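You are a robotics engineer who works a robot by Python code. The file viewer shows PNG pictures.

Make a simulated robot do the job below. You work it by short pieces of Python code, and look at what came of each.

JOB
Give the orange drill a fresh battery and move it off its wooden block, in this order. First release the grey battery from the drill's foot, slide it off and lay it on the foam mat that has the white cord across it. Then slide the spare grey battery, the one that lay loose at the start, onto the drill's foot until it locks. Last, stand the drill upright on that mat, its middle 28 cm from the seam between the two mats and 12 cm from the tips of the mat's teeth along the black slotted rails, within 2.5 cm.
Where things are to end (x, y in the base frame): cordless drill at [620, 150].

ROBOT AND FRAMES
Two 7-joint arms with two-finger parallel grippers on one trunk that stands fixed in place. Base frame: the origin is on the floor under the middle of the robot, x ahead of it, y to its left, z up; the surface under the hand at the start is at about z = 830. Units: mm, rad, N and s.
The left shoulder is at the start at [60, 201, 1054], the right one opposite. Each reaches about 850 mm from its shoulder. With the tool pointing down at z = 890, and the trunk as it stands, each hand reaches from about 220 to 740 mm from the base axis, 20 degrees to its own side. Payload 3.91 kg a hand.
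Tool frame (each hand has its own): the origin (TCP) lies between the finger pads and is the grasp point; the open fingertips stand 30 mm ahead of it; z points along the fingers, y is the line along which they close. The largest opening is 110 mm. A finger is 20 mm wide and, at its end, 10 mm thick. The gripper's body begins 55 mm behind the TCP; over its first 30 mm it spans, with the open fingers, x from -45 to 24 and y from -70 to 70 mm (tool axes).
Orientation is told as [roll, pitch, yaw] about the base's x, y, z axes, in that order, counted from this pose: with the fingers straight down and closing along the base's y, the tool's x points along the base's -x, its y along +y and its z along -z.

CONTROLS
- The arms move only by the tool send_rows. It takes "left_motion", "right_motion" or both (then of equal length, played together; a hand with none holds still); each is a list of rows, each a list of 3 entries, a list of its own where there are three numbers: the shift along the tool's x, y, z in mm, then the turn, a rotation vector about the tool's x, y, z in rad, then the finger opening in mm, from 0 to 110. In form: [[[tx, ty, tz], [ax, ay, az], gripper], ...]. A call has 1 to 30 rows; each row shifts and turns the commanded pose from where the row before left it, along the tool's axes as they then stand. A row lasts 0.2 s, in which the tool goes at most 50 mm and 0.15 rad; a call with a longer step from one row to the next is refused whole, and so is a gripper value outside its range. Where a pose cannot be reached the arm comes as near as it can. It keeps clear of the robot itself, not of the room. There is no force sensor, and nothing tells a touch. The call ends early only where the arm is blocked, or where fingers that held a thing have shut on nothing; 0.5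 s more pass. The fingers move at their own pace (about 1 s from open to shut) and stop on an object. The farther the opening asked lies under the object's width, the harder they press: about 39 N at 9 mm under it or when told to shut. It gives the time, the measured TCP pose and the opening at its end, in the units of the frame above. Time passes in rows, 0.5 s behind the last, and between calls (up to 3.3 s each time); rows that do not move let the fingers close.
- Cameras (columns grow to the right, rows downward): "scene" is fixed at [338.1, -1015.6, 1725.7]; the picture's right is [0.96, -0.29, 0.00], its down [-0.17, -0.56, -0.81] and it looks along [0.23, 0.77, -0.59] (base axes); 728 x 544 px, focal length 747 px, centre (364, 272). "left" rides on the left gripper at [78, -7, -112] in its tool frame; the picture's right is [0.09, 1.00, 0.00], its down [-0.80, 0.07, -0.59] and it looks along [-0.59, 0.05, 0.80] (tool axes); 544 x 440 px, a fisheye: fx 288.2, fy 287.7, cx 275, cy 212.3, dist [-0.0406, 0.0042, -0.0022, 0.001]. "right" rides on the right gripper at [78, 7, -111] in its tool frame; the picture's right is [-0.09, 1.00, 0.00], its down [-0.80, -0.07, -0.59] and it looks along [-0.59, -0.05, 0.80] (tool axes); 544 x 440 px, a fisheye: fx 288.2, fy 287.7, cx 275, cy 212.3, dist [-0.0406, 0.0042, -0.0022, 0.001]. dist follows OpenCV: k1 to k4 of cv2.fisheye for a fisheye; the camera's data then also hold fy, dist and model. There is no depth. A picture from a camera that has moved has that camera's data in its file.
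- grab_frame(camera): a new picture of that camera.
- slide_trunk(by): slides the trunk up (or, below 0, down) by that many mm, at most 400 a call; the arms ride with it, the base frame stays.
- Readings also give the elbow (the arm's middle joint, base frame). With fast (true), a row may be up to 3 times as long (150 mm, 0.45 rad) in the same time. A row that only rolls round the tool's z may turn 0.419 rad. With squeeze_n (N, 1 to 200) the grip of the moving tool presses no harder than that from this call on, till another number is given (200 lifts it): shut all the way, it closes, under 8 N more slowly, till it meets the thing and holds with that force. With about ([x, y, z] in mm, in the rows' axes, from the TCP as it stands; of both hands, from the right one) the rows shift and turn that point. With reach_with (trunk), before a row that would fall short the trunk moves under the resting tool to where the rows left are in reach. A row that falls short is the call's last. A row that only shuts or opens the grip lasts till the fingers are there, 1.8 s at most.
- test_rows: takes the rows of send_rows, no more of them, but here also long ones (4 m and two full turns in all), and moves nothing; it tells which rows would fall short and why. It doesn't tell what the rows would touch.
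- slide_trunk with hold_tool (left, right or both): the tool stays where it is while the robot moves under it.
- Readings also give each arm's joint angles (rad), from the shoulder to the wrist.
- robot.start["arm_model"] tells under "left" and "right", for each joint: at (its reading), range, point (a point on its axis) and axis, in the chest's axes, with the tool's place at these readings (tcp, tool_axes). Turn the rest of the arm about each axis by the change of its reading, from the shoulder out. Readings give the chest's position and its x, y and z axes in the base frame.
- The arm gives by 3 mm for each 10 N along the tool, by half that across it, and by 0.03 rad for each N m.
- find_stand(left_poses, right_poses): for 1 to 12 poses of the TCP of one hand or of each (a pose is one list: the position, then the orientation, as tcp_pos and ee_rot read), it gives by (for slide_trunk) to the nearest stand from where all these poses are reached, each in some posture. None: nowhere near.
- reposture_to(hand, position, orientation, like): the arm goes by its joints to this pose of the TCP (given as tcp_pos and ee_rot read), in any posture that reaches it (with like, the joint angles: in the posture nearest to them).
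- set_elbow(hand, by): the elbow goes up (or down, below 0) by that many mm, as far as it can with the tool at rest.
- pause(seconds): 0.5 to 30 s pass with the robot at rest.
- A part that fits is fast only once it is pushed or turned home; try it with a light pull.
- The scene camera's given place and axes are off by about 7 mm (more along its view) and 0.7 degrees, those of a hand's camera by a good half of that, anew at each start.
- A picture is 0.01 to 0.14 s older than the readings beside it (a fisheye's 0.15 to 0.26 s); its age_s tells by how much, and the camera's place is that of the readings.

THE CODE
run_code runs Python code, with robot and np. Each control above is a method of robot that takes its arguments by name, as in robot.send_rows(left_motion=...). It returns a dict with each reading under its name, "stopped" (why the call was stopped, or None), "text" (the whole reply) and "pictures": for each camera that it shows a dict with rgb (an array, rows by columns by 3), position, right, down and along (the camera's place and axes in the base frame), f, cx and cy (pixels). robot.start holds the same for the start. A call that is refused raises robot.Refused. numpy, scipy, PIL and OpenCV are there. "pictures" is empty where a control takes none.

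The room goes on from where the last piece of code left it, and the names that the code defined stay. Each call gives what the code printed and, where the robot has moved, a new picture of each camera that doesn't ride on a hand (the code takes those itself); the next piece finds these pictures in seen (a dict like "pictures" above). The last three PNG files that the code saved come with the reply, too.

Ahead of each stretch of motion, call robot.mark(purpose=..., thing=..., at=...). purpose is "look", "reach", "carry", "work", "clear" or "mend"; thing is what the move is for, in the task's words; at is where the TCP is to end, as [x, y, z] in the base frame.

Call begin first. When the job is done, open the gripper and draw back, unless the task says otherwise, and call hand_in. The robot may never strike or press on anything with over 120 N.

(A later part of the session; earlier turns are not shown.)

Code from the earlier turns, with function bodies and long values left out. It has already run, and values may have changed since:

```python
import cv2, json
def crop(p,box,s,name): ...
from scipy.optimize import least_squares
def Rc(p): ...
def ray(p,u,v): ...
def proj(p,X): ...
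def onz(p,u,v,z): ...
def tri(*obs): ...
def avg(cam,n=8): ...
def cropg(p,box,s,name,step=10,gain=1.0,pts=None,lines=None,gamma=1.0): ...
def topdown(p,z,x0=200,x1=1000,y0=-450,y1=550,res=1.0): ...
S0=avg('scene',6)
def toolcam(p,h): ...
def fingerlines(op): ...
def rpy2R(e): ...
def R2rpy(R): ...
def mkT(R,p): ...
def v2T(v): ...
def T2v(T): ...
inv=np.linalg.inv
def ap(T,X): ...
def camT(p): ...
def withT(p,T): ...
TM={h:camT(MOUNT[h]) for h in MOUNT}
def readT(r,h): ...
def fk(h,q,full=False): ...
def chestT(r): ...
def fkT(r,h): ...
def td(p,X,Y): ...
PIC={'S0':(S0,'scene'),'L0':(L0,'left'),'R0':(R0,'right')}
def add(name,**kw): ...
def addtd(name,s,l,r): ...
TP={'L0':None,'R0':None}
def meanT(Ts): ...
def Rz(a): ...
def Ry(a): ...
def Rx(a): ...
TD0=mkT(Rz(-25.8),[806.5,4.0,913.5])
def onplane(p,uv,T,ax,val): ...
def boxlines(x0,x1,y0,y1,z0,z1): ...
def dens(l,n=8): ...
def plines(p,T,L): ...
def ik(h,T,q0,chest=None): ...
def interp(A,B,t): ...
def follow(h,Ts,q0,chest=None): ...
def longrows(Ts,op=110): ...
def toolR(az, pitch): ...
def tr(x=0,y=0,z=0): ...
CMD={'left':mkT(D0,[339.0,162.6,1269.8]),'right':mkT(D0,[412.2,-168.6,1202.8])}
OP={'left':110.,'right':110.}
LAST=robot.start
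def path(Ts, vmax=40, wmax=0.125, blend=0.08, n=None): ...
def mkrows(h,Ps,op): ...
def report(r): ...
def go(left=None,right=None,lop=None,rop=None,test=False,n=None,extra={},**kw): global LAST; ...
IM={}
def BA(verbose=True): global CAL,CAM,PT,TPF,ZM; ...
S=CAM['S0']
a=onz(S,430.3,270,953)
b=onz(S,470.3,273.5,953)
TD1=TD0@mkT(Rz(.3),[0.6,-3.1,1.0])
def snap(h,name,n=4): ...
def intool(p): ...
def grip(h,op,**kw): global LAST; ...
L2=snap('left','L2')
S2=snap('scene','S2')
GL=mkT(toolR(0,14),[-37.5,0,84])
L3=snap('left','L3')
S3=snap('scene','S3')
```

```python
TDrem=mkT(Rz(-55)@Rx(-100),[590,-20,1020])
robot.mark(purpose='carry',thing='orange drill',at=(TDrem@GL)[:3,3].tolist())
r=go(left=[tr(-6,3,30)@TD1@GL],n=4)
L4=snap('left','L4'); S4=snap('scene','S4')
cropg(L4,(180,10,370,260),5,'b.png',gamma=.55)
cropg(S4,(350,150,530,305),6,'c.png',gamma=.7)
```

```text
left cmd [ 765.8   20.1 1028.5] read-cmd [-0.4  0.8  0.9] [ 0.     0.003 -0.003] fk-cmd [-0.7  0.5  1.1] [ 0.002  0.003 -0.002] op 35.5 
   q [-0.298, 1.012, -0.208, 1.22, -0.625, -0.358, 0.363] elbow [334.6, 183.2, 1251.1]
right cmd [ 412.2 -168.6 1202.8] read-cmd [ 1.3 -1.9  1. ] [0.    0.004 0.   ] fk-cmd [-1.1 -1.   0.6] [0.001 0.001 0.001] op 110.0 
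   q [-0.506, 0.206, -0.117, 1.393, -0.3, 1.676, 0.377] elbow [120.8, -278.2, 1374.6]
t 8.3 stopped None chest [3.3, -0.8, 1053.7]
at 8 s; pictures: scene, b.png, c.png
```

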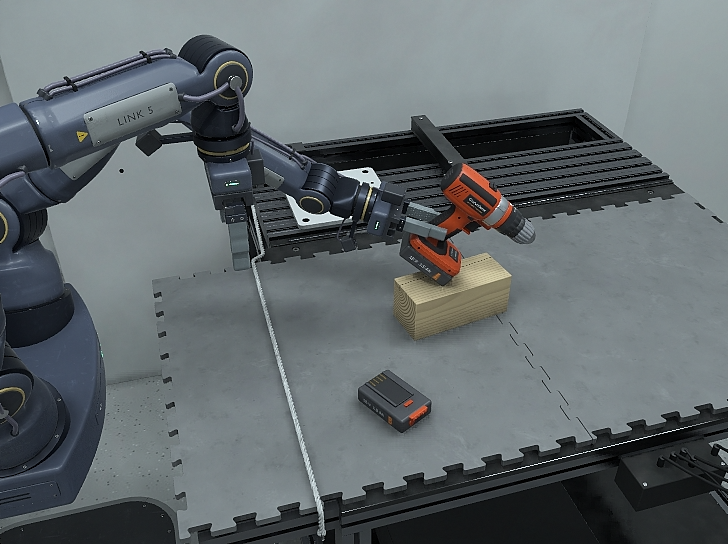

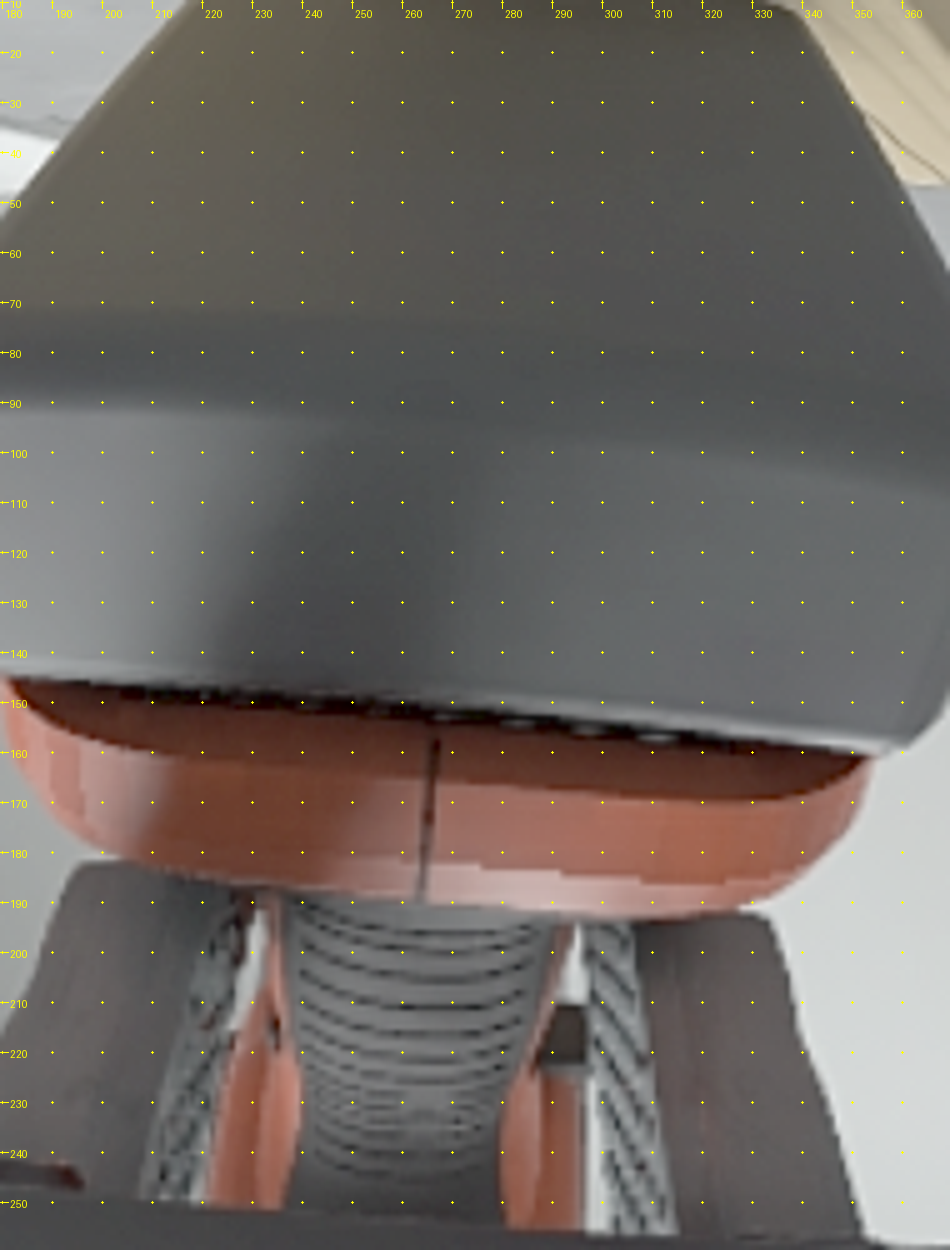

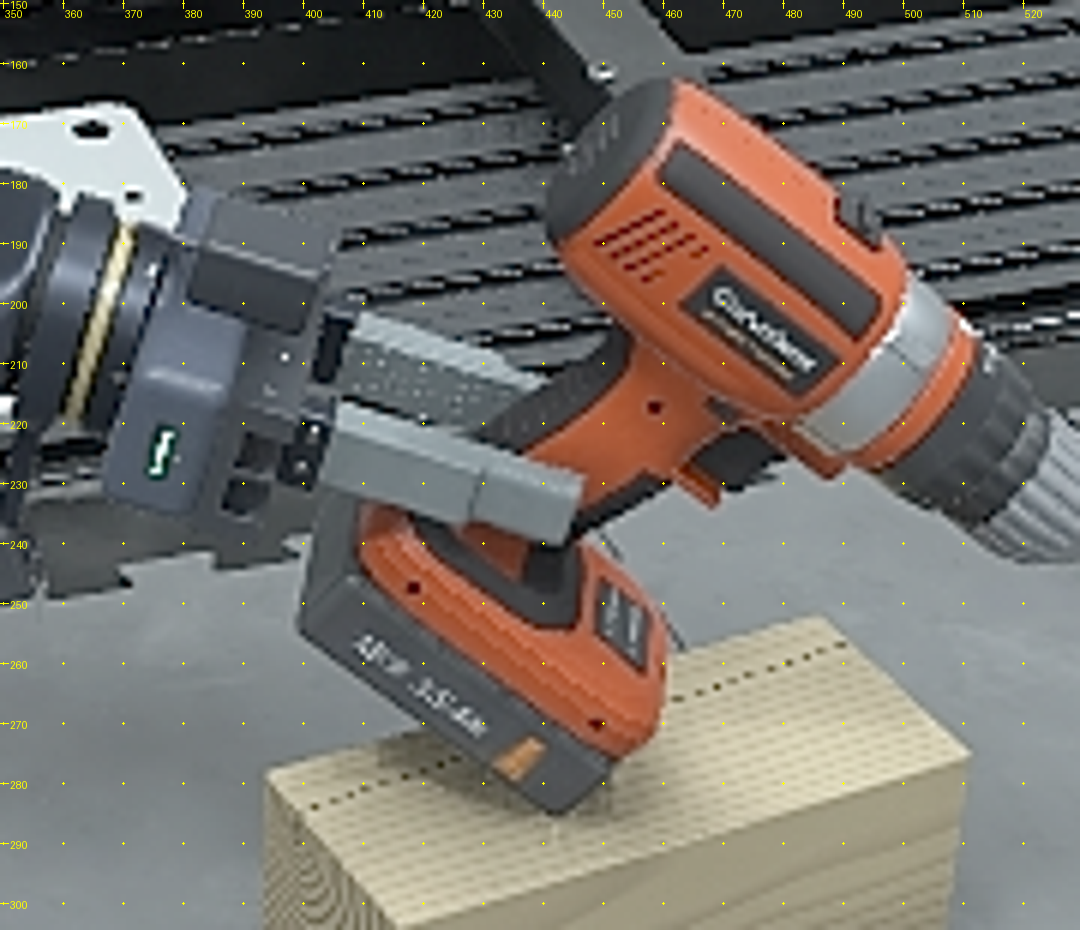

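```python
# drill features: triangulate on the undisturbed drill
for k in('L2','L3'):
    TP[k]=meanT([TP[k],TP[k],IM[k]['cmd']['left']]); PIC[k]=(IM[k],'left')
add('bt1',L2=(90,33.2)); add('bt4',L2=(390.5,79.5))
add('fs1',L2=(190.8,110),L3=(188.8,108)); add('fs1r',L2=(349.8,122.8),L3=(351.5,120.7))
add('seamt',L1=(266.2,94),L2=(268.5,137.7),L3=(268.3,137)); add('seamb',L1=(268,70.5),L2=(272,95),L3=(271.9,92.5))
s=BA()
S=CAM['S0']
for k in ('L1','L2','L3'): IM[k]=withT(IM[k],camT(CAM[k]))
for n in ['fs1','fs1r','seamt','seamb','hs1','hs2','bt1','bt2','bt4']: print(n,ap(inv(TD1),PT[n]))
F={'fs1':((430.3,270),-36,(418.3,247.4)),'fs2':((470.3,273.5),-36,(449,270)),'hs2':((444,225),-16.5,(458.5,217.3)),'lab':((464.5,284.8),-34.7,(436,275.8)),
   'st1':((416,188.3),-23,(463,173)),'st2':((460.3,199),-26,(492.5,206.3)),'pl':((432.5,209),-25,(462.7,200.2))}
X=np.array([onplane(S,a,TD1,1,y) for a,y,b in F.values()]); U=np.array([b for a,y,b in F.values()])
L4=withT(L4,TP['L4']@CAL['left'])
XL=np.array([ap(inv(TD1),PT['seamt']),ap(inv(TD1),PT['seamb'])]); UL=np.array([(264,189.5),(266,165)])
s=least_squares(lambda v:np.r_[(proj(S,ap(TD1@v2T(v),X))-U).ravel(),((proj(L4,ap(TD1@v2T(v),XL))-UL)*[.5,.1]).ravel()],[-50,0,50,0,.6,0])
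TD4=TD1@v2T(s.x); print(s.x,np.degrees(s.x[3:]),s.fun)
M=v2T(s.x); print('front edge',ap(M,[[51,-34,0],[51,34,0],[47,0,4]]))
H=inv(TD1)@tr(6,-3,-30)@TD4
piv=np.linalg.solve((np.eye(3)-H[:3,:3])[np.ix_([0,2],[0,2])],H[[0,2],3]); print('pivot',piv)
cropg(L4,(0,0,544,440),2.2,'a.png',step=50,gamma=.8)
```

```text
bt1 L0 [0.27  0.932]
x S0 L1 [-0.225 -0.272]
x S0 L1 [-0.803  0.886]
x S0 R0 [-0.362  0.358]
x S0 R0 [ 0.2   -0.509]
right [-0.552  0.911]
cost 28.065079761779607 n 122
[[ 3.323  4.868  9.233  0.01  -0.004 -0.004]
 [ 5.532 -0.849  2.173 -0.     0.002 -0.005]
 [-3.614  3.017  3.163 -0.008 -0.008  0.004]] [829.1    23.004 -62.423  25.086  45.738] [[-0.503  0.072 -0.389 -0.    -0.001 -0.001]
 [-0.029 -0.053  0.055  0.001 -0.    -0.   ]
 [ 0.034 -0.29   0.222  0.    -0.     0.001]
 [-0.472 -0.288 -0.905  0.     0.001 -0.001]
 [ 0.718  0.176  0.296  0.    -0.    -0.   ]]
fs1 [-35.203 -36.339  39.208]
fs1r [-54.908  30.981  38.206]
seamt [-51.316   0.102  48.347]
seamb [-41.112  -0.004  30.694]
hs1 [-23.491 -16.886  66.095]
hs2 [-17.719 -16.308 122.233]
bt1 [-53.117 -84.544  -0.332]
bt2 [-101.604  -16.205   -0.582]
bt4 [63.271 96.893  0.264]
[-52.746   0.08   33.111   0.014   0.642  -0.035] [ 0.804 36.786 -2.001] [-0.087 -0.486  0.136  0.18   0.019 -0.087 -0.021  0.065  0.325  0.51
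  0.028  0.22  -0.359 -1.003 -0.671  0.765  0.508 -1.826]
front edge [[-13.185 -35.336   2.49 ]
 [-10.675  32.618   2.643]
 [-12.738  -1.342   8.165]]
pivot [-18.355  70.807]
at 8 s; pictures: a.png
```

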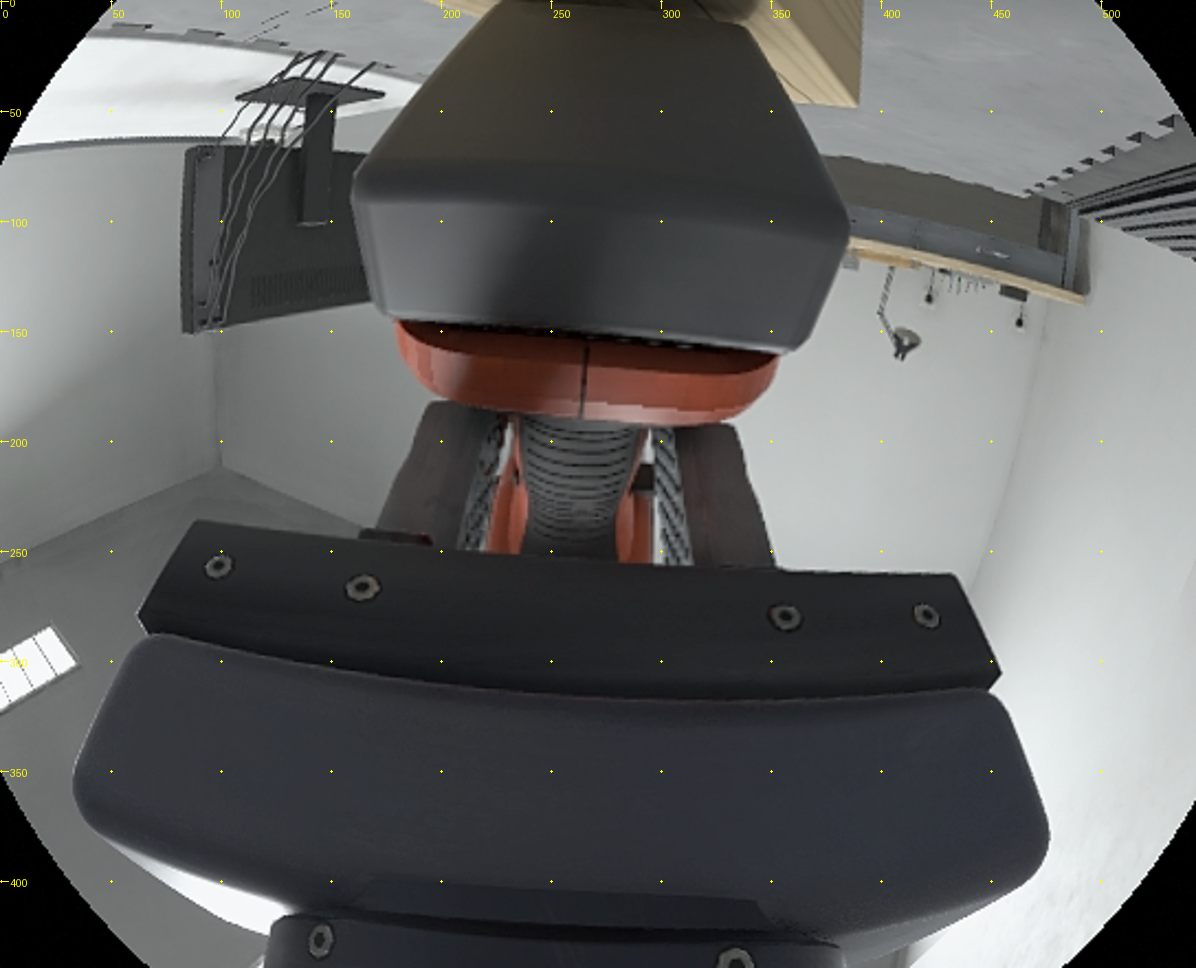

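```python
PIV=np.array([-18.4,0,70.8]); pivT=ap(inv(GL),PIV); EDGE=np.array([51,0,0.])
def handpose(edge,alpha,theta):
    p=np.array(edge)+Ry(alpha)@(PIV-EDGE); R=toolR(0,theta); return TD1@mkT(R,p-R@pivT)
print(T2v(inv(CMD['left'])@handpose([-12,0,2.5],36.8,14)))
robot.mark(purpose='mend',thing='orange drill',at=handpose([42,0,0],0,4)[:3,3].tolist())
r=go(left=[handpose([15,0,3.5],31.8,9),handpose([42,0,1.5],26.8,4)],vmax=14)
def fitdrill(Sx,T0):
    # template tracking of drill features is done by eye; overlay for checking
    return [proj(S,ap(T0,X))]
L5=snap('left','L5'); S5=snap('scene','S5')
T5=CMD['left']@inv(L4['cmd']['left'])@TD4
cropg(L5,(0,0,544,440),2.2,'a.png',step=50,gamma=.8)
cropg(S5,(370,150,570,305),6,'c.png',gamma=.7,pts=proj(S,ap(T5,X)))
```

```text
[ 0.048 -0.125 -0.043 -0.    -0.    -0.   ]
left cmd [ 797.5    4.9 1020.2] read-cmd [-2.1 -0.4  5.9] [-0.005 -0.001 -0.005] fk-cmd [-3.  -0.3  7.2] [-0.005 -0.003 -0.005] op 35.3 
   q [-0.304, 1.169, -0.269, 1.059, -0.501, -0.541, 0.326] elbow [356.5, 159.5, 1210.7]
right cmd [ 412.2 -168.6 1202.8] read-cmd [ 0.7 -1.8  1. ] [0.    0.004 0.   ] fk-cmd [-2.6 -0.2  0.8] [0.    0.002 0.001] op 110.0 
   q [-0.504, 0.209, -0.117, 1.391, -0.3, 1.676, 0.375] elbow [120.8, -278.2, 1374.6]
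t 9.6 stopped None chest [1.1, 0.2, 1053.9]
at 10 s; pictures: scene, a.png, c.png
```

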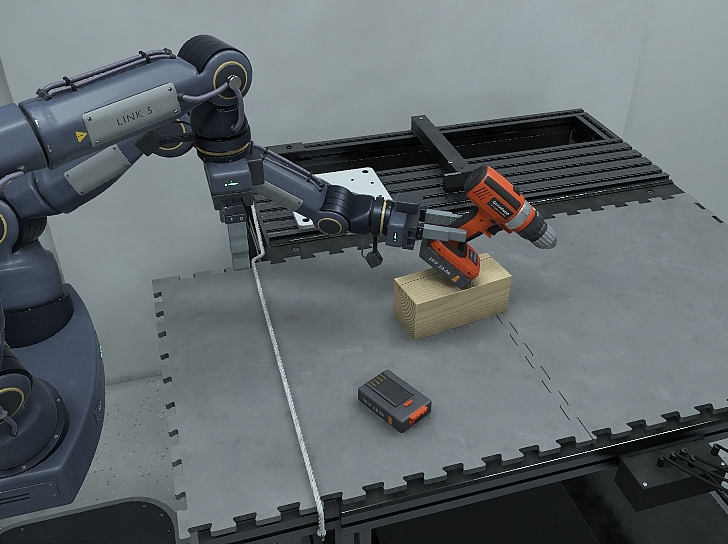

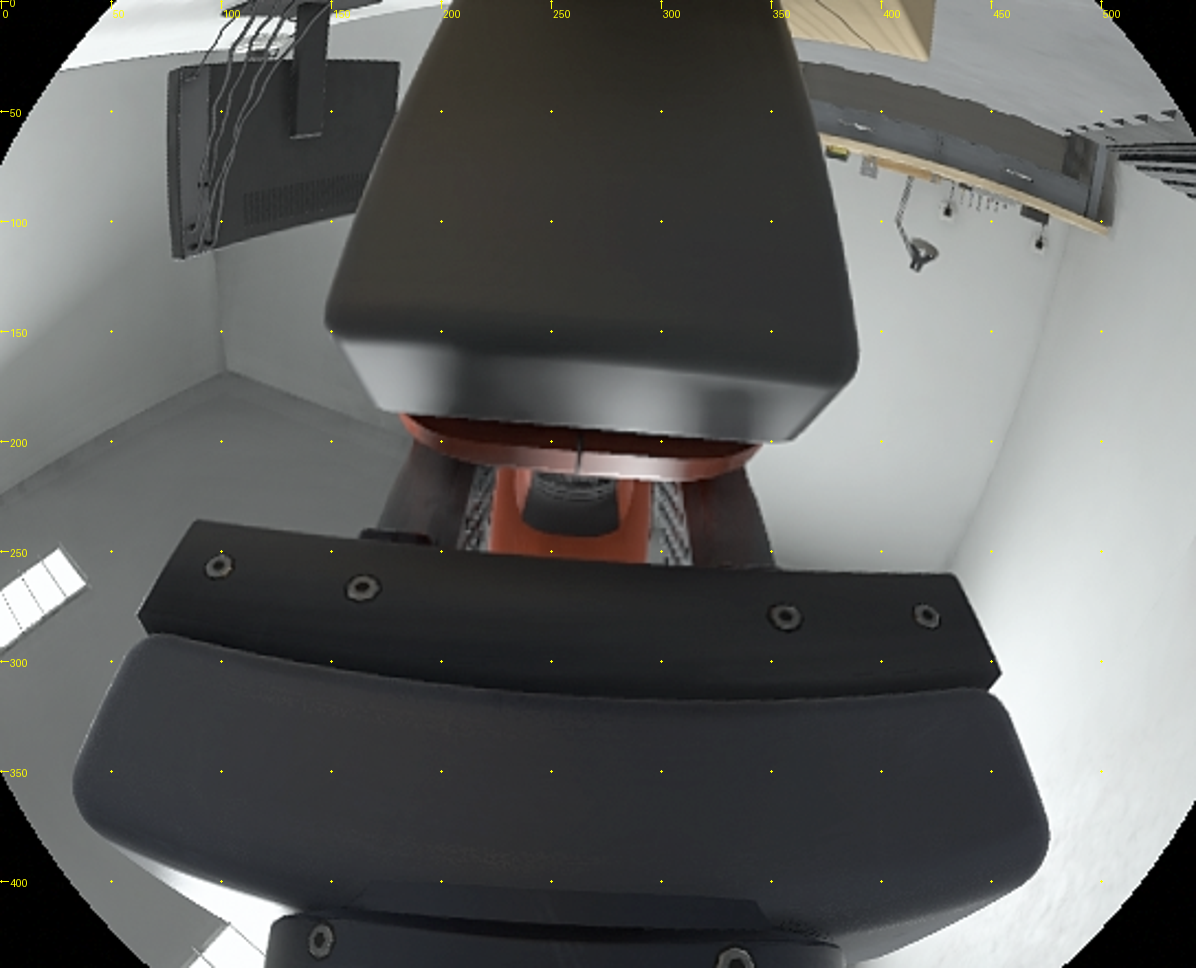

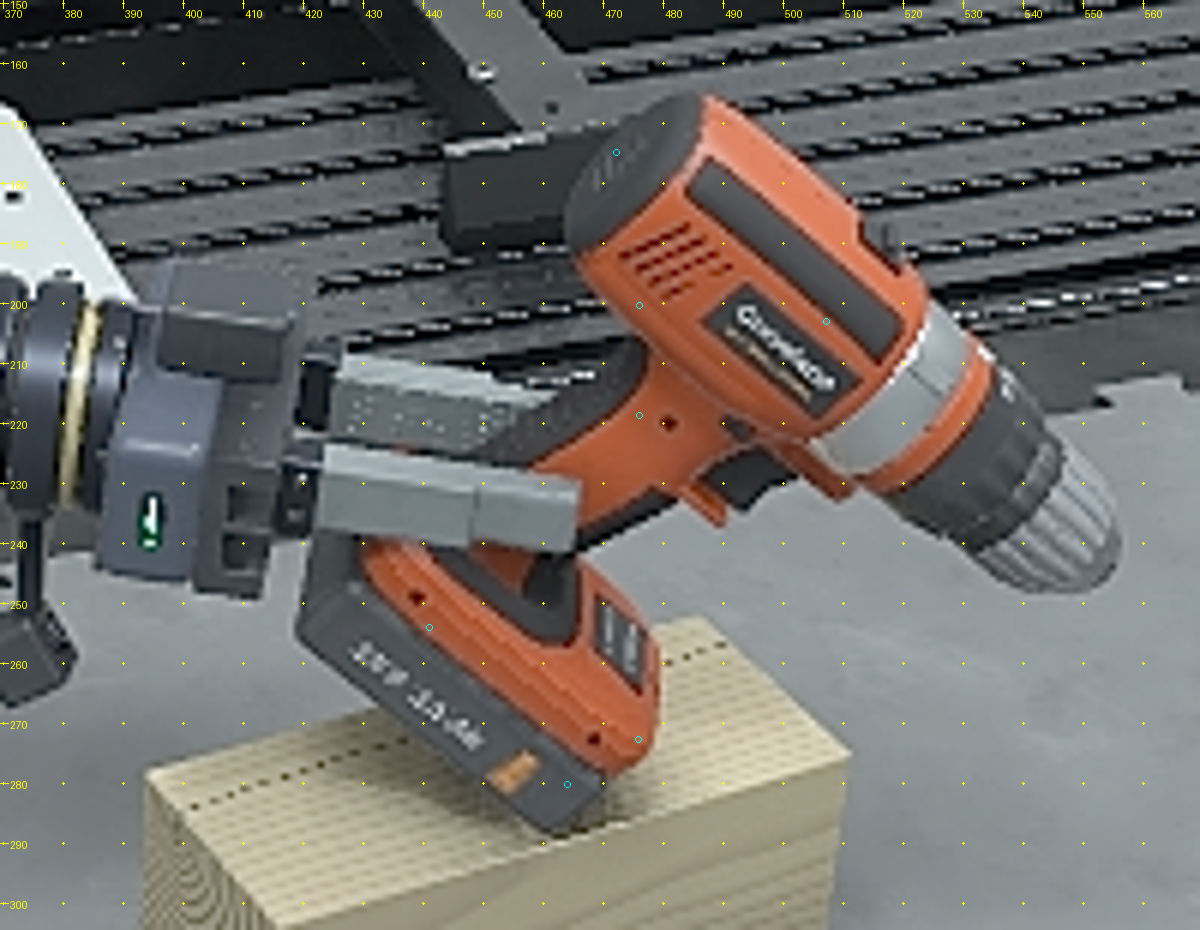

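```python
U=np.array([(439,248.8),(468.3,272.5),(480.7,219.9),(455,278),(487.7,175.7),(516.2,210),(486.3,202.8)])
s=least_squares(lambda v:np.r_[(proj(S,ap(TD1@v2T(v),X))-U).ravel(),ap(v2T(v),PIV)[1]],[-50,0,50,0,.6,0])
TD5=TD1@v2T(s.x); print(s.x,np.degrees(s.x[3:]),s.fun)
M=v2T(s.x); print('front edge',ap(M,[[51,-34,0],[51,34,0],[47,0,4]]))
print('pivot on drill',ap(M,PIV),'pivot on hand',ap(inv(TD1)@TP['L5'],pivT))
print(T2v(inv(CMD['left'])@TP['L5']))
d=np.abs(S5['rgb'].astype(int)-S0['rgb']).astype(np.uint8); cropg({'rgb':d},(370,230,540,350),6,'a.png',gain=4)
```

```text
[-19.224   0.613  32.465   0.006   0.675  -0.028] [ 0.366 38.702 -1.603] [-0.168 -0.121  0.41   0.177 -0.101  0.     0.028  0.063  0.594  0.613
 -0.311  0.065 -0.446 -0.813 -0.011]
front edge [[ 19.608 -34.588   0.684]
 [ 21.509  33.385   0.468]
 [ 19.939  -0.567   6.199]]
pivot on drill [10.679 -0.011 99.222] pivot on hand [ 10.67   -0.092 101.373]
[-5.234  0.047 -1.697  0.005 -0.002 -0.004]
at 10 s; pictures: a.png
```

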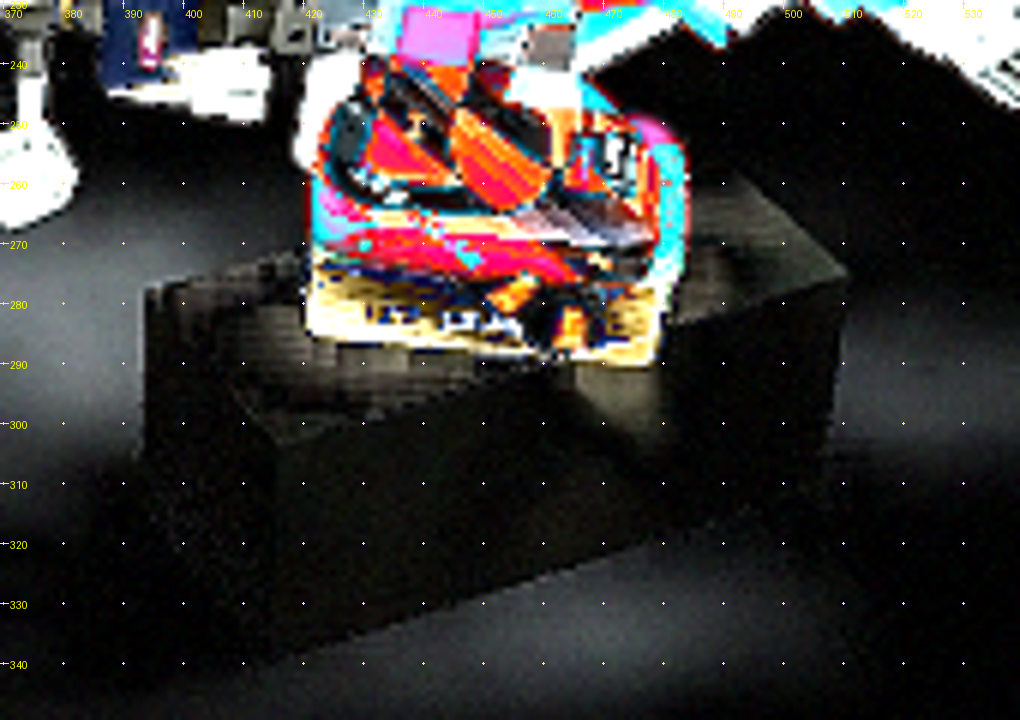

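```python
robot.mark(purpose='mend',thing='orange drill',at=handpose([20.5,0,0],0,6)[:3,3].tolist())
al=np.linspace(36,0,13)
W=[handpose([20.5,0,0.3-0.5*(1-a/36)],a,6-2*a/36) for a in al]
r=go(left=W,n=10,blend=0.0)
L6=snap('left','L6'); S6=snap('scene','S6')
cropg(L6,(0,0,544,440),2.2,'a.png',step=50,gamma=.8)
cropg(S6,(330,150,530,305),6,'c.png',gamma=.7,pts=proj(S,ap(TD1@tr(x=-30.5),X)))
```

```text
left cmd [742.8  30.9 995.5] read-cmd [ 1.2 -0.6  1.3] [-0.002 -0.005  0.002] fk-cmd [-2.1 -1.4  0.9] [-0.002 -0.005 -0.001] op 35.3 
   q [-0.314, 1.068, -0.302, 1.367, -0.431, -0.709, 0.222] elbow [342.1, 171.1, 1238.4]
right cmd [ 412.2 -168.6 1202.8] read-cmd [ 0.9 -2.   1.2] [0.    0.004 0.   ] fk-cmd [-2.3 -1.2  1. ] [0.002 0.    0.   ] op 110.0 
   q [-0.506, 0.206, -0.117, 1.391, -0.3, 1.677, 0.377] elbow [120.8, -278.2, 1374.6]
t 11.9 stopped None chest [2.0, -0.8, 1053.3]
at 12 s; pictures: scene, a.png, c.png
```

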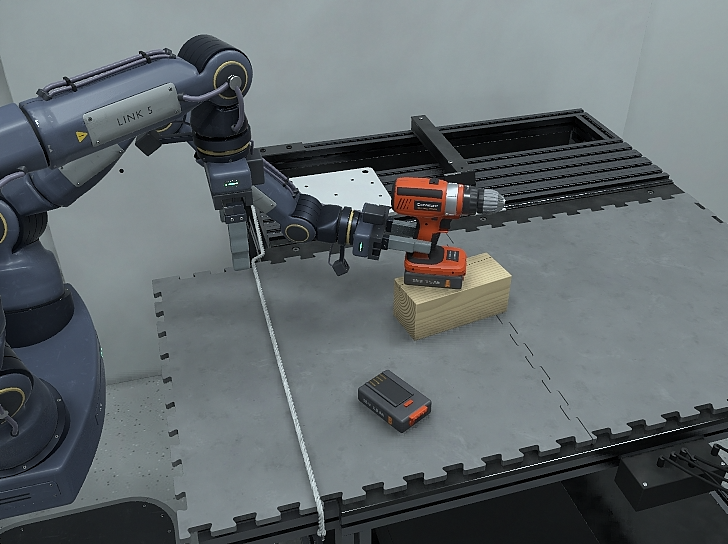

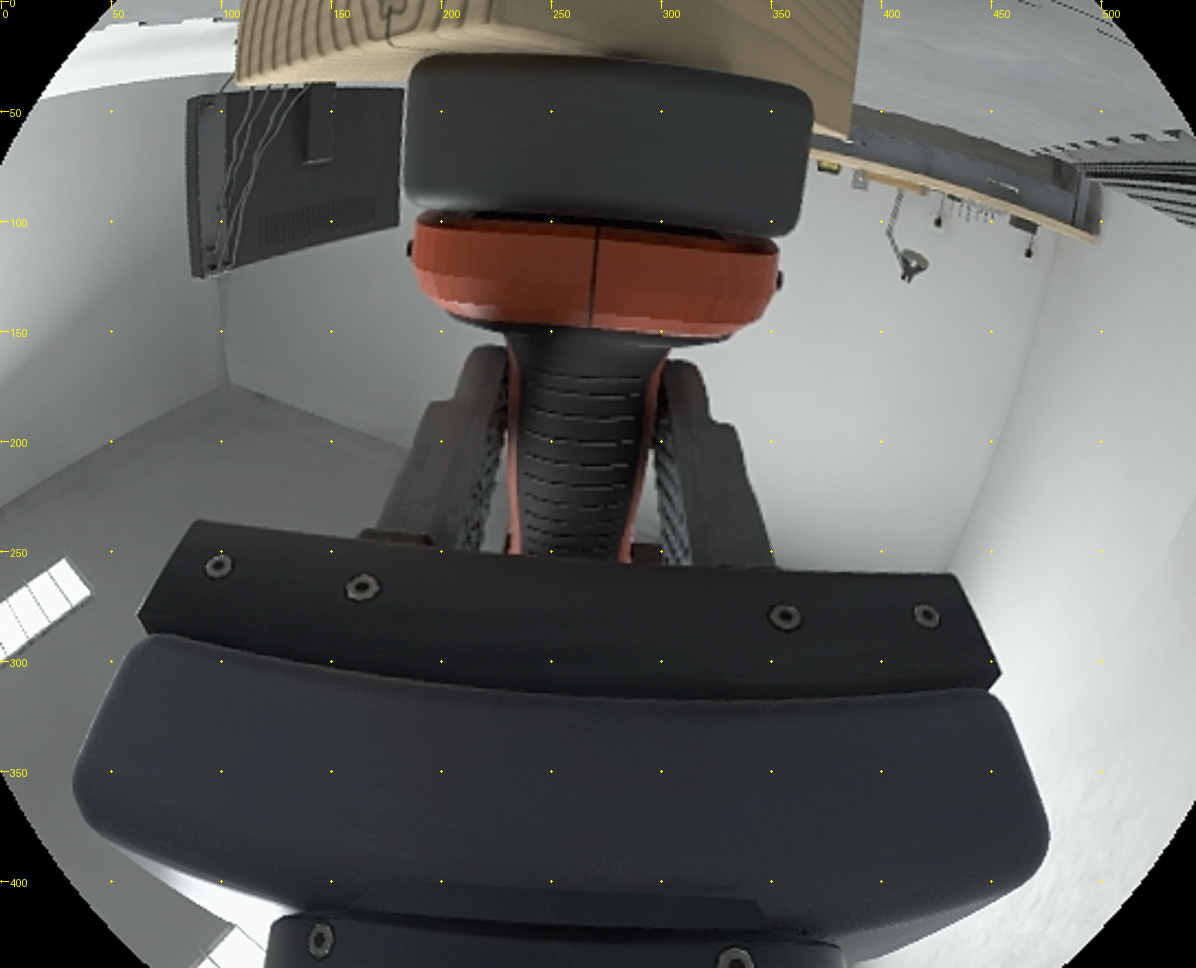

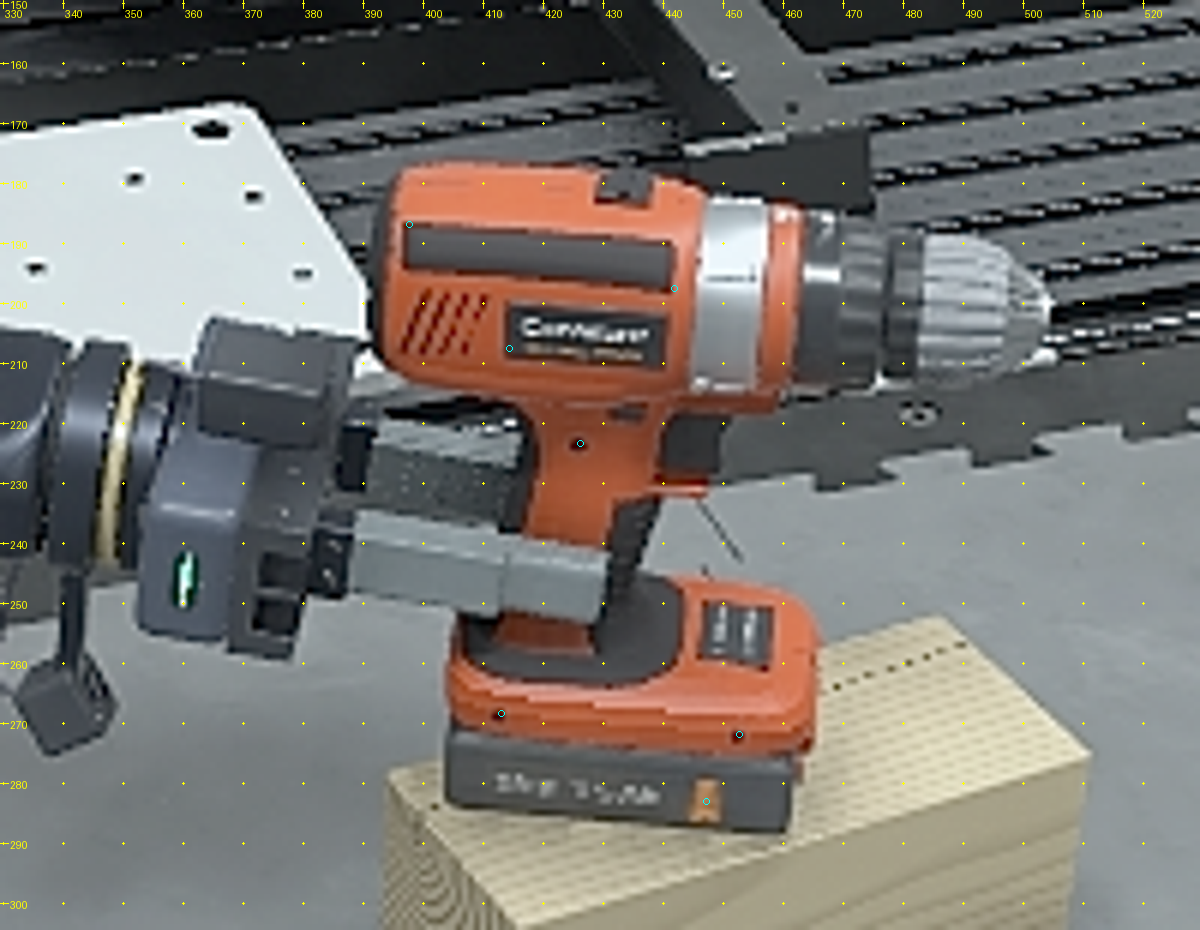

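```python
U=np.array([(412.5,268.5),(452.5,272),(425.6,223.4),(447,283),(397,187),(441.7,197.6),(413.8,207.5)])
print(ap(inv(TD1),PT['seamt']))
L6=withT(L6,meanT([TP['L6'],TP['L6'],CMD['left']])@CAL['left'])
TDx=TD1@tr(x=-31)
print('seam',onplane(L6,(268,147.5),TDx,0,-51.3),onplane(L6,(271,102),TDx,0,-54),'screws',onplane(L6,(186,112.5),TDx,0,-35.2),onplane(L6,(354,127),TDx,0,-35.2))
s=least_squares(lambda v:(proj(S,ap(TD1@v2T([v[0],v[1],0,0,0,v[2]]),X))-U).ravel(),[-30,0,0]); print(s.x,s.fun)
TD6=TD1@v2T([s.x[0],s.x[1],0,0,0,s.x[2]])
def rz(a): return mkT(Rz(a),[0,0,0])
GP=mkT(toolR(0,5)@Rz(180),[6.5,0,75.4])
Tb=TD6@mkT(toolR(0,6),[-98,0,86])
for sg in (1,-1):
  for hd in (-65,-90):
    TDrem=mkT(Rz(-26),[600,-50,980]); TDins=mkT(Rz(hd),[580,90,831]); TDend=mkT(Rz(hd),[620,150,830])
    Ls=[CMD['left'],Tb,Tb@rz(90*sg),Tb@rz(179.9*sg),TD6@GP,tr(z=40)@TD6@GP,TDrem@GP,tr(z=40)@TDins@GP,TDins@GP,TDend@GP,TDend@GP@tr(z=-110)]
    print(sg,hd); follow('left',Ls,LAST['left_joint angles'])
    print(robot.test_rows(left_motion=longrows(Ls,60))['text'])
```

```text
[-51.316   0.102  48.347]
seam [-51.3    -0.248  48.231] [-54.     -0.697  30.201] screws [-35.2   -36.716  39.319] [-35.2    36.382  39.65 ]
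[-31.513  -0.137   0.008] [ 0.12  -0.005 -0.098 -0.208  0.119  0.133 -0.152  0.101  0.221  0.017
 -0.339 -0.094  0.129  0.106]
1 -65
left [ 688.   56. 1000.] [-0.33  0.95 -0.33  1.62 -0.41 -0.83  0.17] 0.0 [ 319.  186. 1270.]
left [ 688.   56. 1000.] [-0.68  1.16 -0.9   1.62 -0.35 -0.98 -0.93] 0.0 [ 301.   64. 1246.]
left [ 688.   56. 1000.] [-0.87  1.6  -1.44  1.62 -0.17 -1.12 -1.92] 0.0 [ 279.  -44. 1133.]
left [783.  12. 990.] [-0.69  1.65 -1.43  1.13 -0.15 -0.82 -1.91] 0.0 [ 320.   -9. 1101.]
left [ 783.   12. 1030.] [-0.72  1.58 -1.45  1.14 -0.24 -0.8  -1.84] 0.0 [ 315.   -8. 1125.]
left [ 606.  -53. 1055.] [-1.27  1.56 -1.43  1.82 -0.17 -0.94 -1.89] 0.0 [ 159. -100. 1169.]
left [583.  84. 946.] [-0.54  1.56 -1.36  1.61 -0.58 -2.01 -2.19] 0.0 [ 350.   40. 1117.]
left [583.  84. 906.] [-0.49  1.63 -1.31  1.57 -0.54 -2.   -2.25] 0.0 [ 357.   45. 1090.]
left [623. 144. 905.] [-0.3   1.61 -1.36  1.34 -0.57 -1.98 -2.18] 0.0 [ 383.  104. 1075.]
left [576. 243. 915.] [-0.05  1.33 -1.11  1.38 -1.07 -2.01 -2.44] 0.0 [ 388.  215. 1136.]
every row is in reach
1 -90
left [ 688.   56. 1000.] [-0.33  0.95 -0.33  1.62 -0.41 -0.83  0.17] 0.0 [ 319.  186. 1270.]
left [ 688.   56. 1000.] [-0.68  1.16 -0.9   1.62 -0.35 -0.98 -0.93] 0.0 [ 301.   64. 1246.]
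left [ 688.   56. 1000.] [-0.87  1.6  -1.44  1.62 -0.17 -1.12 -1.92] 0.0 [ 279.  -44. 1133.]
left [783.  12. 990.] [-0.69  1.65 -1.43  1.13 -0.15 -0.82 -1.91] 0.0 [ 320.   -9. 1101.]
left [ 783.   12. 1030.] [-0.72  1.58 -1.45  1.14 -0.24 -0.8  -1.84] 0.0 [ 315.   -8. 1125.]
left [ 606.  -53. 1055.] [-1.27  1.56 -1.43  1.82 -0.17 -0.94 -1.89] 0.0 [ 159. -100. 1169.]
left [580.  84. 946.] [-0.28  1.37 -1.04  1.21 -1.2  -2.01 -2.35] 0.0 [ 378.  139. 1150.]
left [580.  84. 906.] [-0.24  1.44 -1.01  1.17 -1.18 -1.99 -2.39] 0.0 [ 386.  142. 1121.]
left [620. 144. 905.] [-0.03  1.48 -1.01  0.84 -1.18 -2.   -2.23] 0.0 [ 396.  204. 1086.]
left [620. 253. 915.] [ 0.3   1.42 -0.7   0.53 -1.5  -2.01 -2.12] 0.0 [ 379.  313. 1068.]
every row is in reach
-1 -65
left [ 688.   56. 1000.] [-0.33  0.95 -0.33  1.62 -0.41 -0.83  0.17] 0.0 [ 319.  186. 1270.]
left [ 688.   56. 1000.] [ 0.07  0.93  0.25  1.62 -0.37 -0.69  1.26] 0.0 [ 331.  290. 1236.]
left [ 688.   56. 1000.] [ 0.46  1.14  0.86  1.62 -0.18 -0.57  2.14] 0.0 [ 336.  377. 1139.]
left [783.  12. 990.] [ 0.25  1.36  0.86  1.13 -0.24 -0.37  2.14] 0.0 [ 380.  304. 1093.]
left [ 783.   12. 1030.] [ 0.21  1.26  0.81  1.14 -0.12 -0.34  2.13] 0.0 [ 375.  300. 1129.]
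left [ 606.  -53. 1055.] [ 0.16  1.01  0.81  1.82  0.13 -0.87  2.08] 0.0 [ 342.  307. 1207.]
left [583.  84. 946.] [ 0.97  1.6   1.4   1.61 -0.59  0.49  1.84] 0.0 [251. 461. 949.]
left [583.  84. 906.] [ 0.99  1.69  1.38  1.57 -0.62  0.52  1.76] 0.0 [243. 452. 919.]
left [623. 144. 905.] [ 0.98  1.69  1.47  1.34 -0.56  0.75  1.68] 0.0 [248. 449. 920.]
left [576. 243. 915.] [ 1.19  1.63  1.53  1.38 -0.51  0.94  1.66] 0.0 [184. 490. 928.]
every row is in reach
-1 -90
left [ 688.   56. 1000.] [-0.33  0.95 -0.33  1.62 -0.41 -0.83  0.17] 0.0 [ 319.  186. 1270.]
left [ 688.   56. 1000.] [ 0.07  0.93  0.25  1.62 -0.37 -0.69  1.26] 0.0 [ 331.  290. 1236.]
left [ 688.   56. 1000.] [ 0.46  1.14  0.86  1.62 -0.18 -0.57  2.14] 0.0 [ 336.  377. 1139.]
left [783.  12. 990.] [ 0.25  1.36  0.86  1.13 -0.24 -0.37  2.14] 0.0 [ 380.  304. 1093.]
left [ 783.   12. 1030.] [ 0.21  1.26  0.81  1.14 -0.12 -0.34  2.13] 0.0 [ 375.  300. 1129.]
left [ 606.  -53. 1055.] [ 0.16  1.01  0.81  1.82  0.13 -0.87  2.08] 0.0 [ 342.  307. 1207.]
left [580.  84. 946.] [ 0.78  1.59  1.42  1.21 -0.38  1.12  1.61] 0.0 [299. 424. 965.]
left [580.  84. 906.] [ 0.79  1.66  1.39  1.17 -0.4   1.14  1.54] 0.0 [297. 417. 944.]
left [620. 144. 905.] [ 0.72  1.64  1.42  0.84 -0.37  1.39  1.48] 0.0 [314. 402. 956.]
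left [620. 253. 915.] [ 0.72  1.58  1.44  0.53 -0.35  1.71  1.42] 0.0 [315. 410. 974.]
every row is in reach
at 12 s; pictures: scene
```

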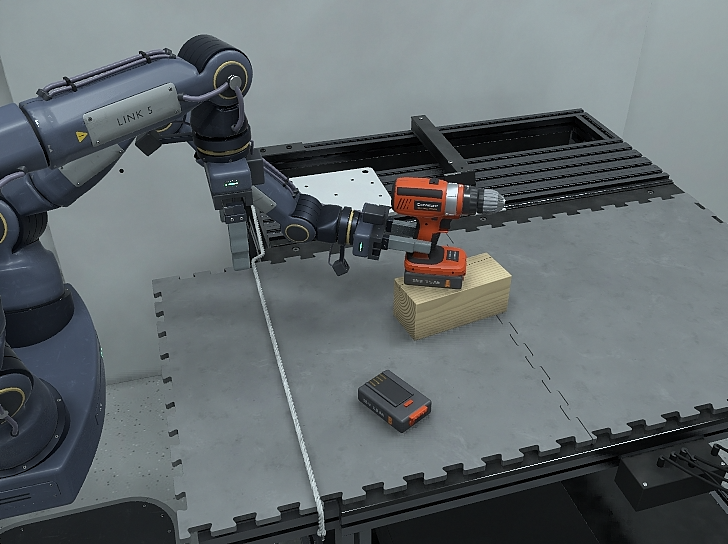

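```python
robot.mark(purpose='mend',thing='orange drill',at=(TD6@GP)[:3,3].tolist())
r=grip('left',56)
Tb=CMD['left']@tr(x=-2,z=-64)
Ps=path([CMD['left'],Tb],n=4)
w=np.array([.4,.8,1,1,1,1,1,1,.8,.4]); u=np.cumsum(w)/w.sum()
Ps+=[Tb@rz(-180*x) for x in u]
Ps+=path([Ps[-1],TD6@GP@tr(z=-75),TD6@GP@tr(z=-22)],vmax=30)
def play(left=None,right=None,lop=None,rop=None,extra={}):
    global LAST
    W={h:w for h,w in(('left',left),('right',right)) if w is not None}; ops={'left':lop,'right':rop}
    args={h+'_motion':mkrows(h,W[h],ops[h]) for h in W}
    t=robot.test_rows(**args)['text']
    if 'every row is in reach' not in t: print('TEST',t); return None
    r=robot.send_rows(**args,**extra); LAST=r
    for h in W: CMD[h]=W[h][-1]; OP[h]=args[h+'_motion'][-1][2]
    report(r)
    if r['stopped']: print(r['text'])
    return r
r=play(left=Ps)
L7=snap('left','L7'); S7=snap('scene','S7')
cropg(L7,(0,0,544,440),2.2,'a.png',step=50,gamma=.8,lines=plines(L7,TD6,boxlines(-54,55,-35.5,35.5,31,40)[:2]+[np.array([[-50,0,48],[55,0,48]])]))
cropg(S7,(330,150,530,305),6,'c.png',gamma=.7,pts=proj(S,ap(TD6,X)))
```

```text
left cmd [742.8  30.9 995.5] read-cmd [-1.3  0.2  0.2] [0.001 0.001 0.001] fk-cmd [-2.9 -0.7  0.4] [-0. -0.  0.] op 56.2 
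   q [-0.314, 1.066, -0.302, 1.37, -0.431, -0.705, 0.222] elbow [340.7, 171.4, 1237.9]
right cmd [ 412.2 -168.6 1202.8] read-cmd [ 1.  -1.8  1. ] [0.    0.004 0.   ] fk-cmd [-2.  -1.3  0.2] [ 0.001  0.001 -0.001] op 110.0 
   q [-0.504, 0.208, -0.117, 1.391, -0.3, 1.676, 0.377] elbow [120.8, -278.2, 1374.6]
t 12.6 stopped None chest [1.7, -0.8, 1053.3]
left cmd [763.2  20.9 991.8] read-cmd [ 0.1  0.9 -0. ] [-0.001  0.001 -0.001] fk-cmd [-1.3  0.1  2.2] [ 0.001 -0.     0.   ] op 56.2 
   q [0.283, 1.279, 0.81, 1.255, -0.243, -0.431, 2.206] elbow [369.7, 321.6, 1114.0]
right cmd [ 412.2 -168.6 1202.8] read-cmd [ 1.  -1.6  1.1] [0.    0.004 0.   ] fk-cmd [-1.9 -1.   0.3] [ 0.001  0.001 -0.001] op 110.0 
   q [-0.504, 0.208, -0.117, 1.391, -0.3, 1.676, 0.377] elbow [120.8, -278.2, 1374.6]
t 17.0 stopped None chest [1.8, -0.5, 1053.4]
at 17 s; pictures: scene, a.png, c.png
```

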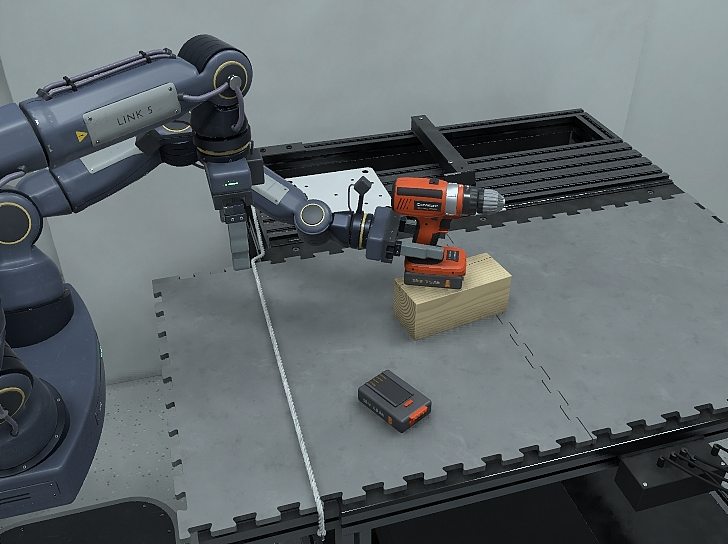

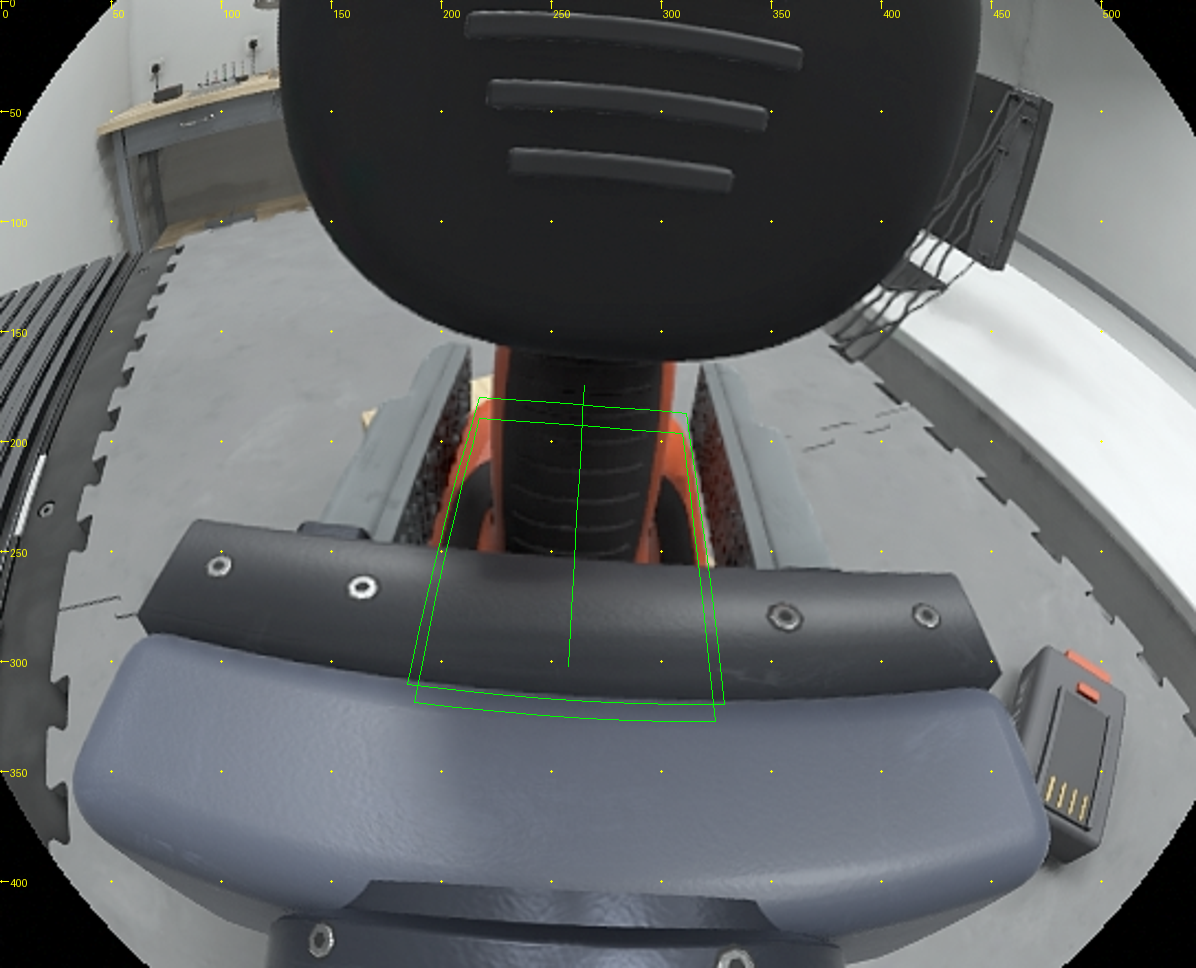

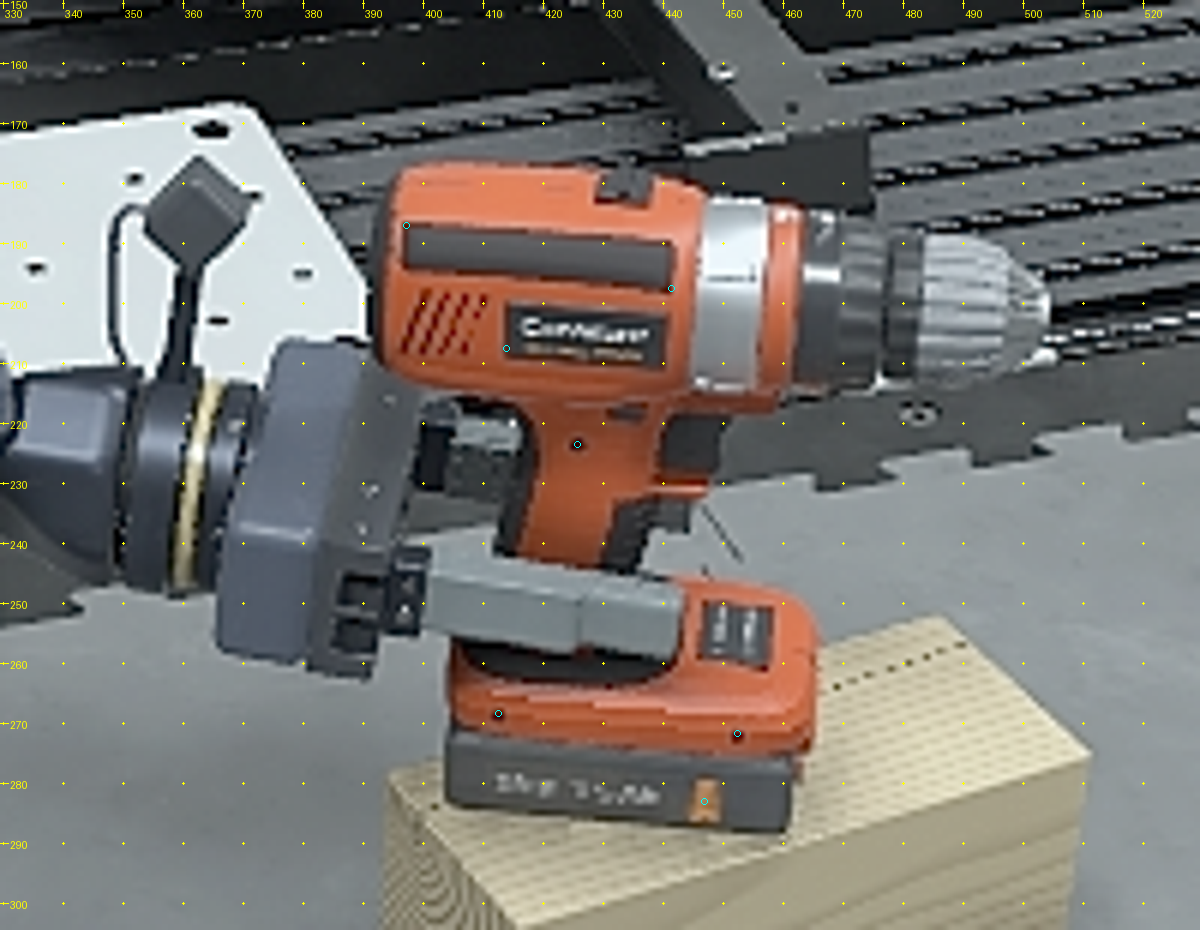

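```python
def shift(a,b,box):
    g=lambda p:cv2.cvtColor(p['rgb'],cv2.COLOR_RGB2GRAY).astype(np.float32)
    t=g(a)[box[1]:box[3],box[0]:box[2]]; B=g(b)
    m=cv2.matchTemplate(B,t,cv2.TM_CCOEFF_NORMED); _,_,_,loc=cv2.minMaxLoc(m)
    W=np.array([[1,0,loc[0]],[0,1,loc[1]]],np.float32)
    try: c,W=cv2.findTransformECC(t,B,W,cv2.MOTION_TRANSLATION,(3,100,1e-6),None,1)
    except Exception as e: c=0
    return (W[:,2]-box[:2]).round(2),round(c,3)
r=go(left=[TD6@GP],n=4,lop=np.linspace(52,44,4))
L8=snap('left','L8'); S8=snap('scene','S8')
print('foot',shift(S7,S8,(420,266,464,286)),'head',shift(S7,S8,(396,180,480,214)))
cropg(L7,(440,280,530,400),9,'b.png',gamma=.8)
cropg(L8,(0,0,544,440),2.2,'a.png',step=50,gamma=.8,lines=plines(L8,TD6,boxlines(-54,55,-35.5,35.5,31,40)[:2]+[np.array([[-50,0,48],[55,0,48]])]))
cropg(S8,(330,150,530,305),6,'c.png',gamma=.7,pts=proj(S,ap(TD6,X)))
```

```text
left cmd [783.1  11.6 989.9] read-cmd [-0.8  2.   0.9] [-0.     0.004  0.001] fk-cmd [-3.1 -0.4  1.8] [ 0.     0.002 -0.002] op 44.5 
   q [0.241, 1.325, 0.815, 1.147, -0.25, -0.379, 2.203] elbow [377.7, 303.0, 1105.9]
right cmd [ 412.2 -168.6 1202.8] read-cmd [ 1.  -1.5  1. ] [0.    0.004 0.   ] fk-cmd [-1.9 -1.   0.3] [ 0.001  0.001 -0.001] op 110.0 
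   q [-0.504, 0.208, -0.117, 1.391, -0.3, 1.676, 0.377] elbow [120.8, -278.2, 1374.6]
t 18.3 stopped None chest [1.8, -0.5, 1053.4]
foot (array([-0.01, -0.01]), 0.997) head (array([-0.,  0.]), 1.0)
at 18 s; pictures: scene, b.png, a.png, c.png
```

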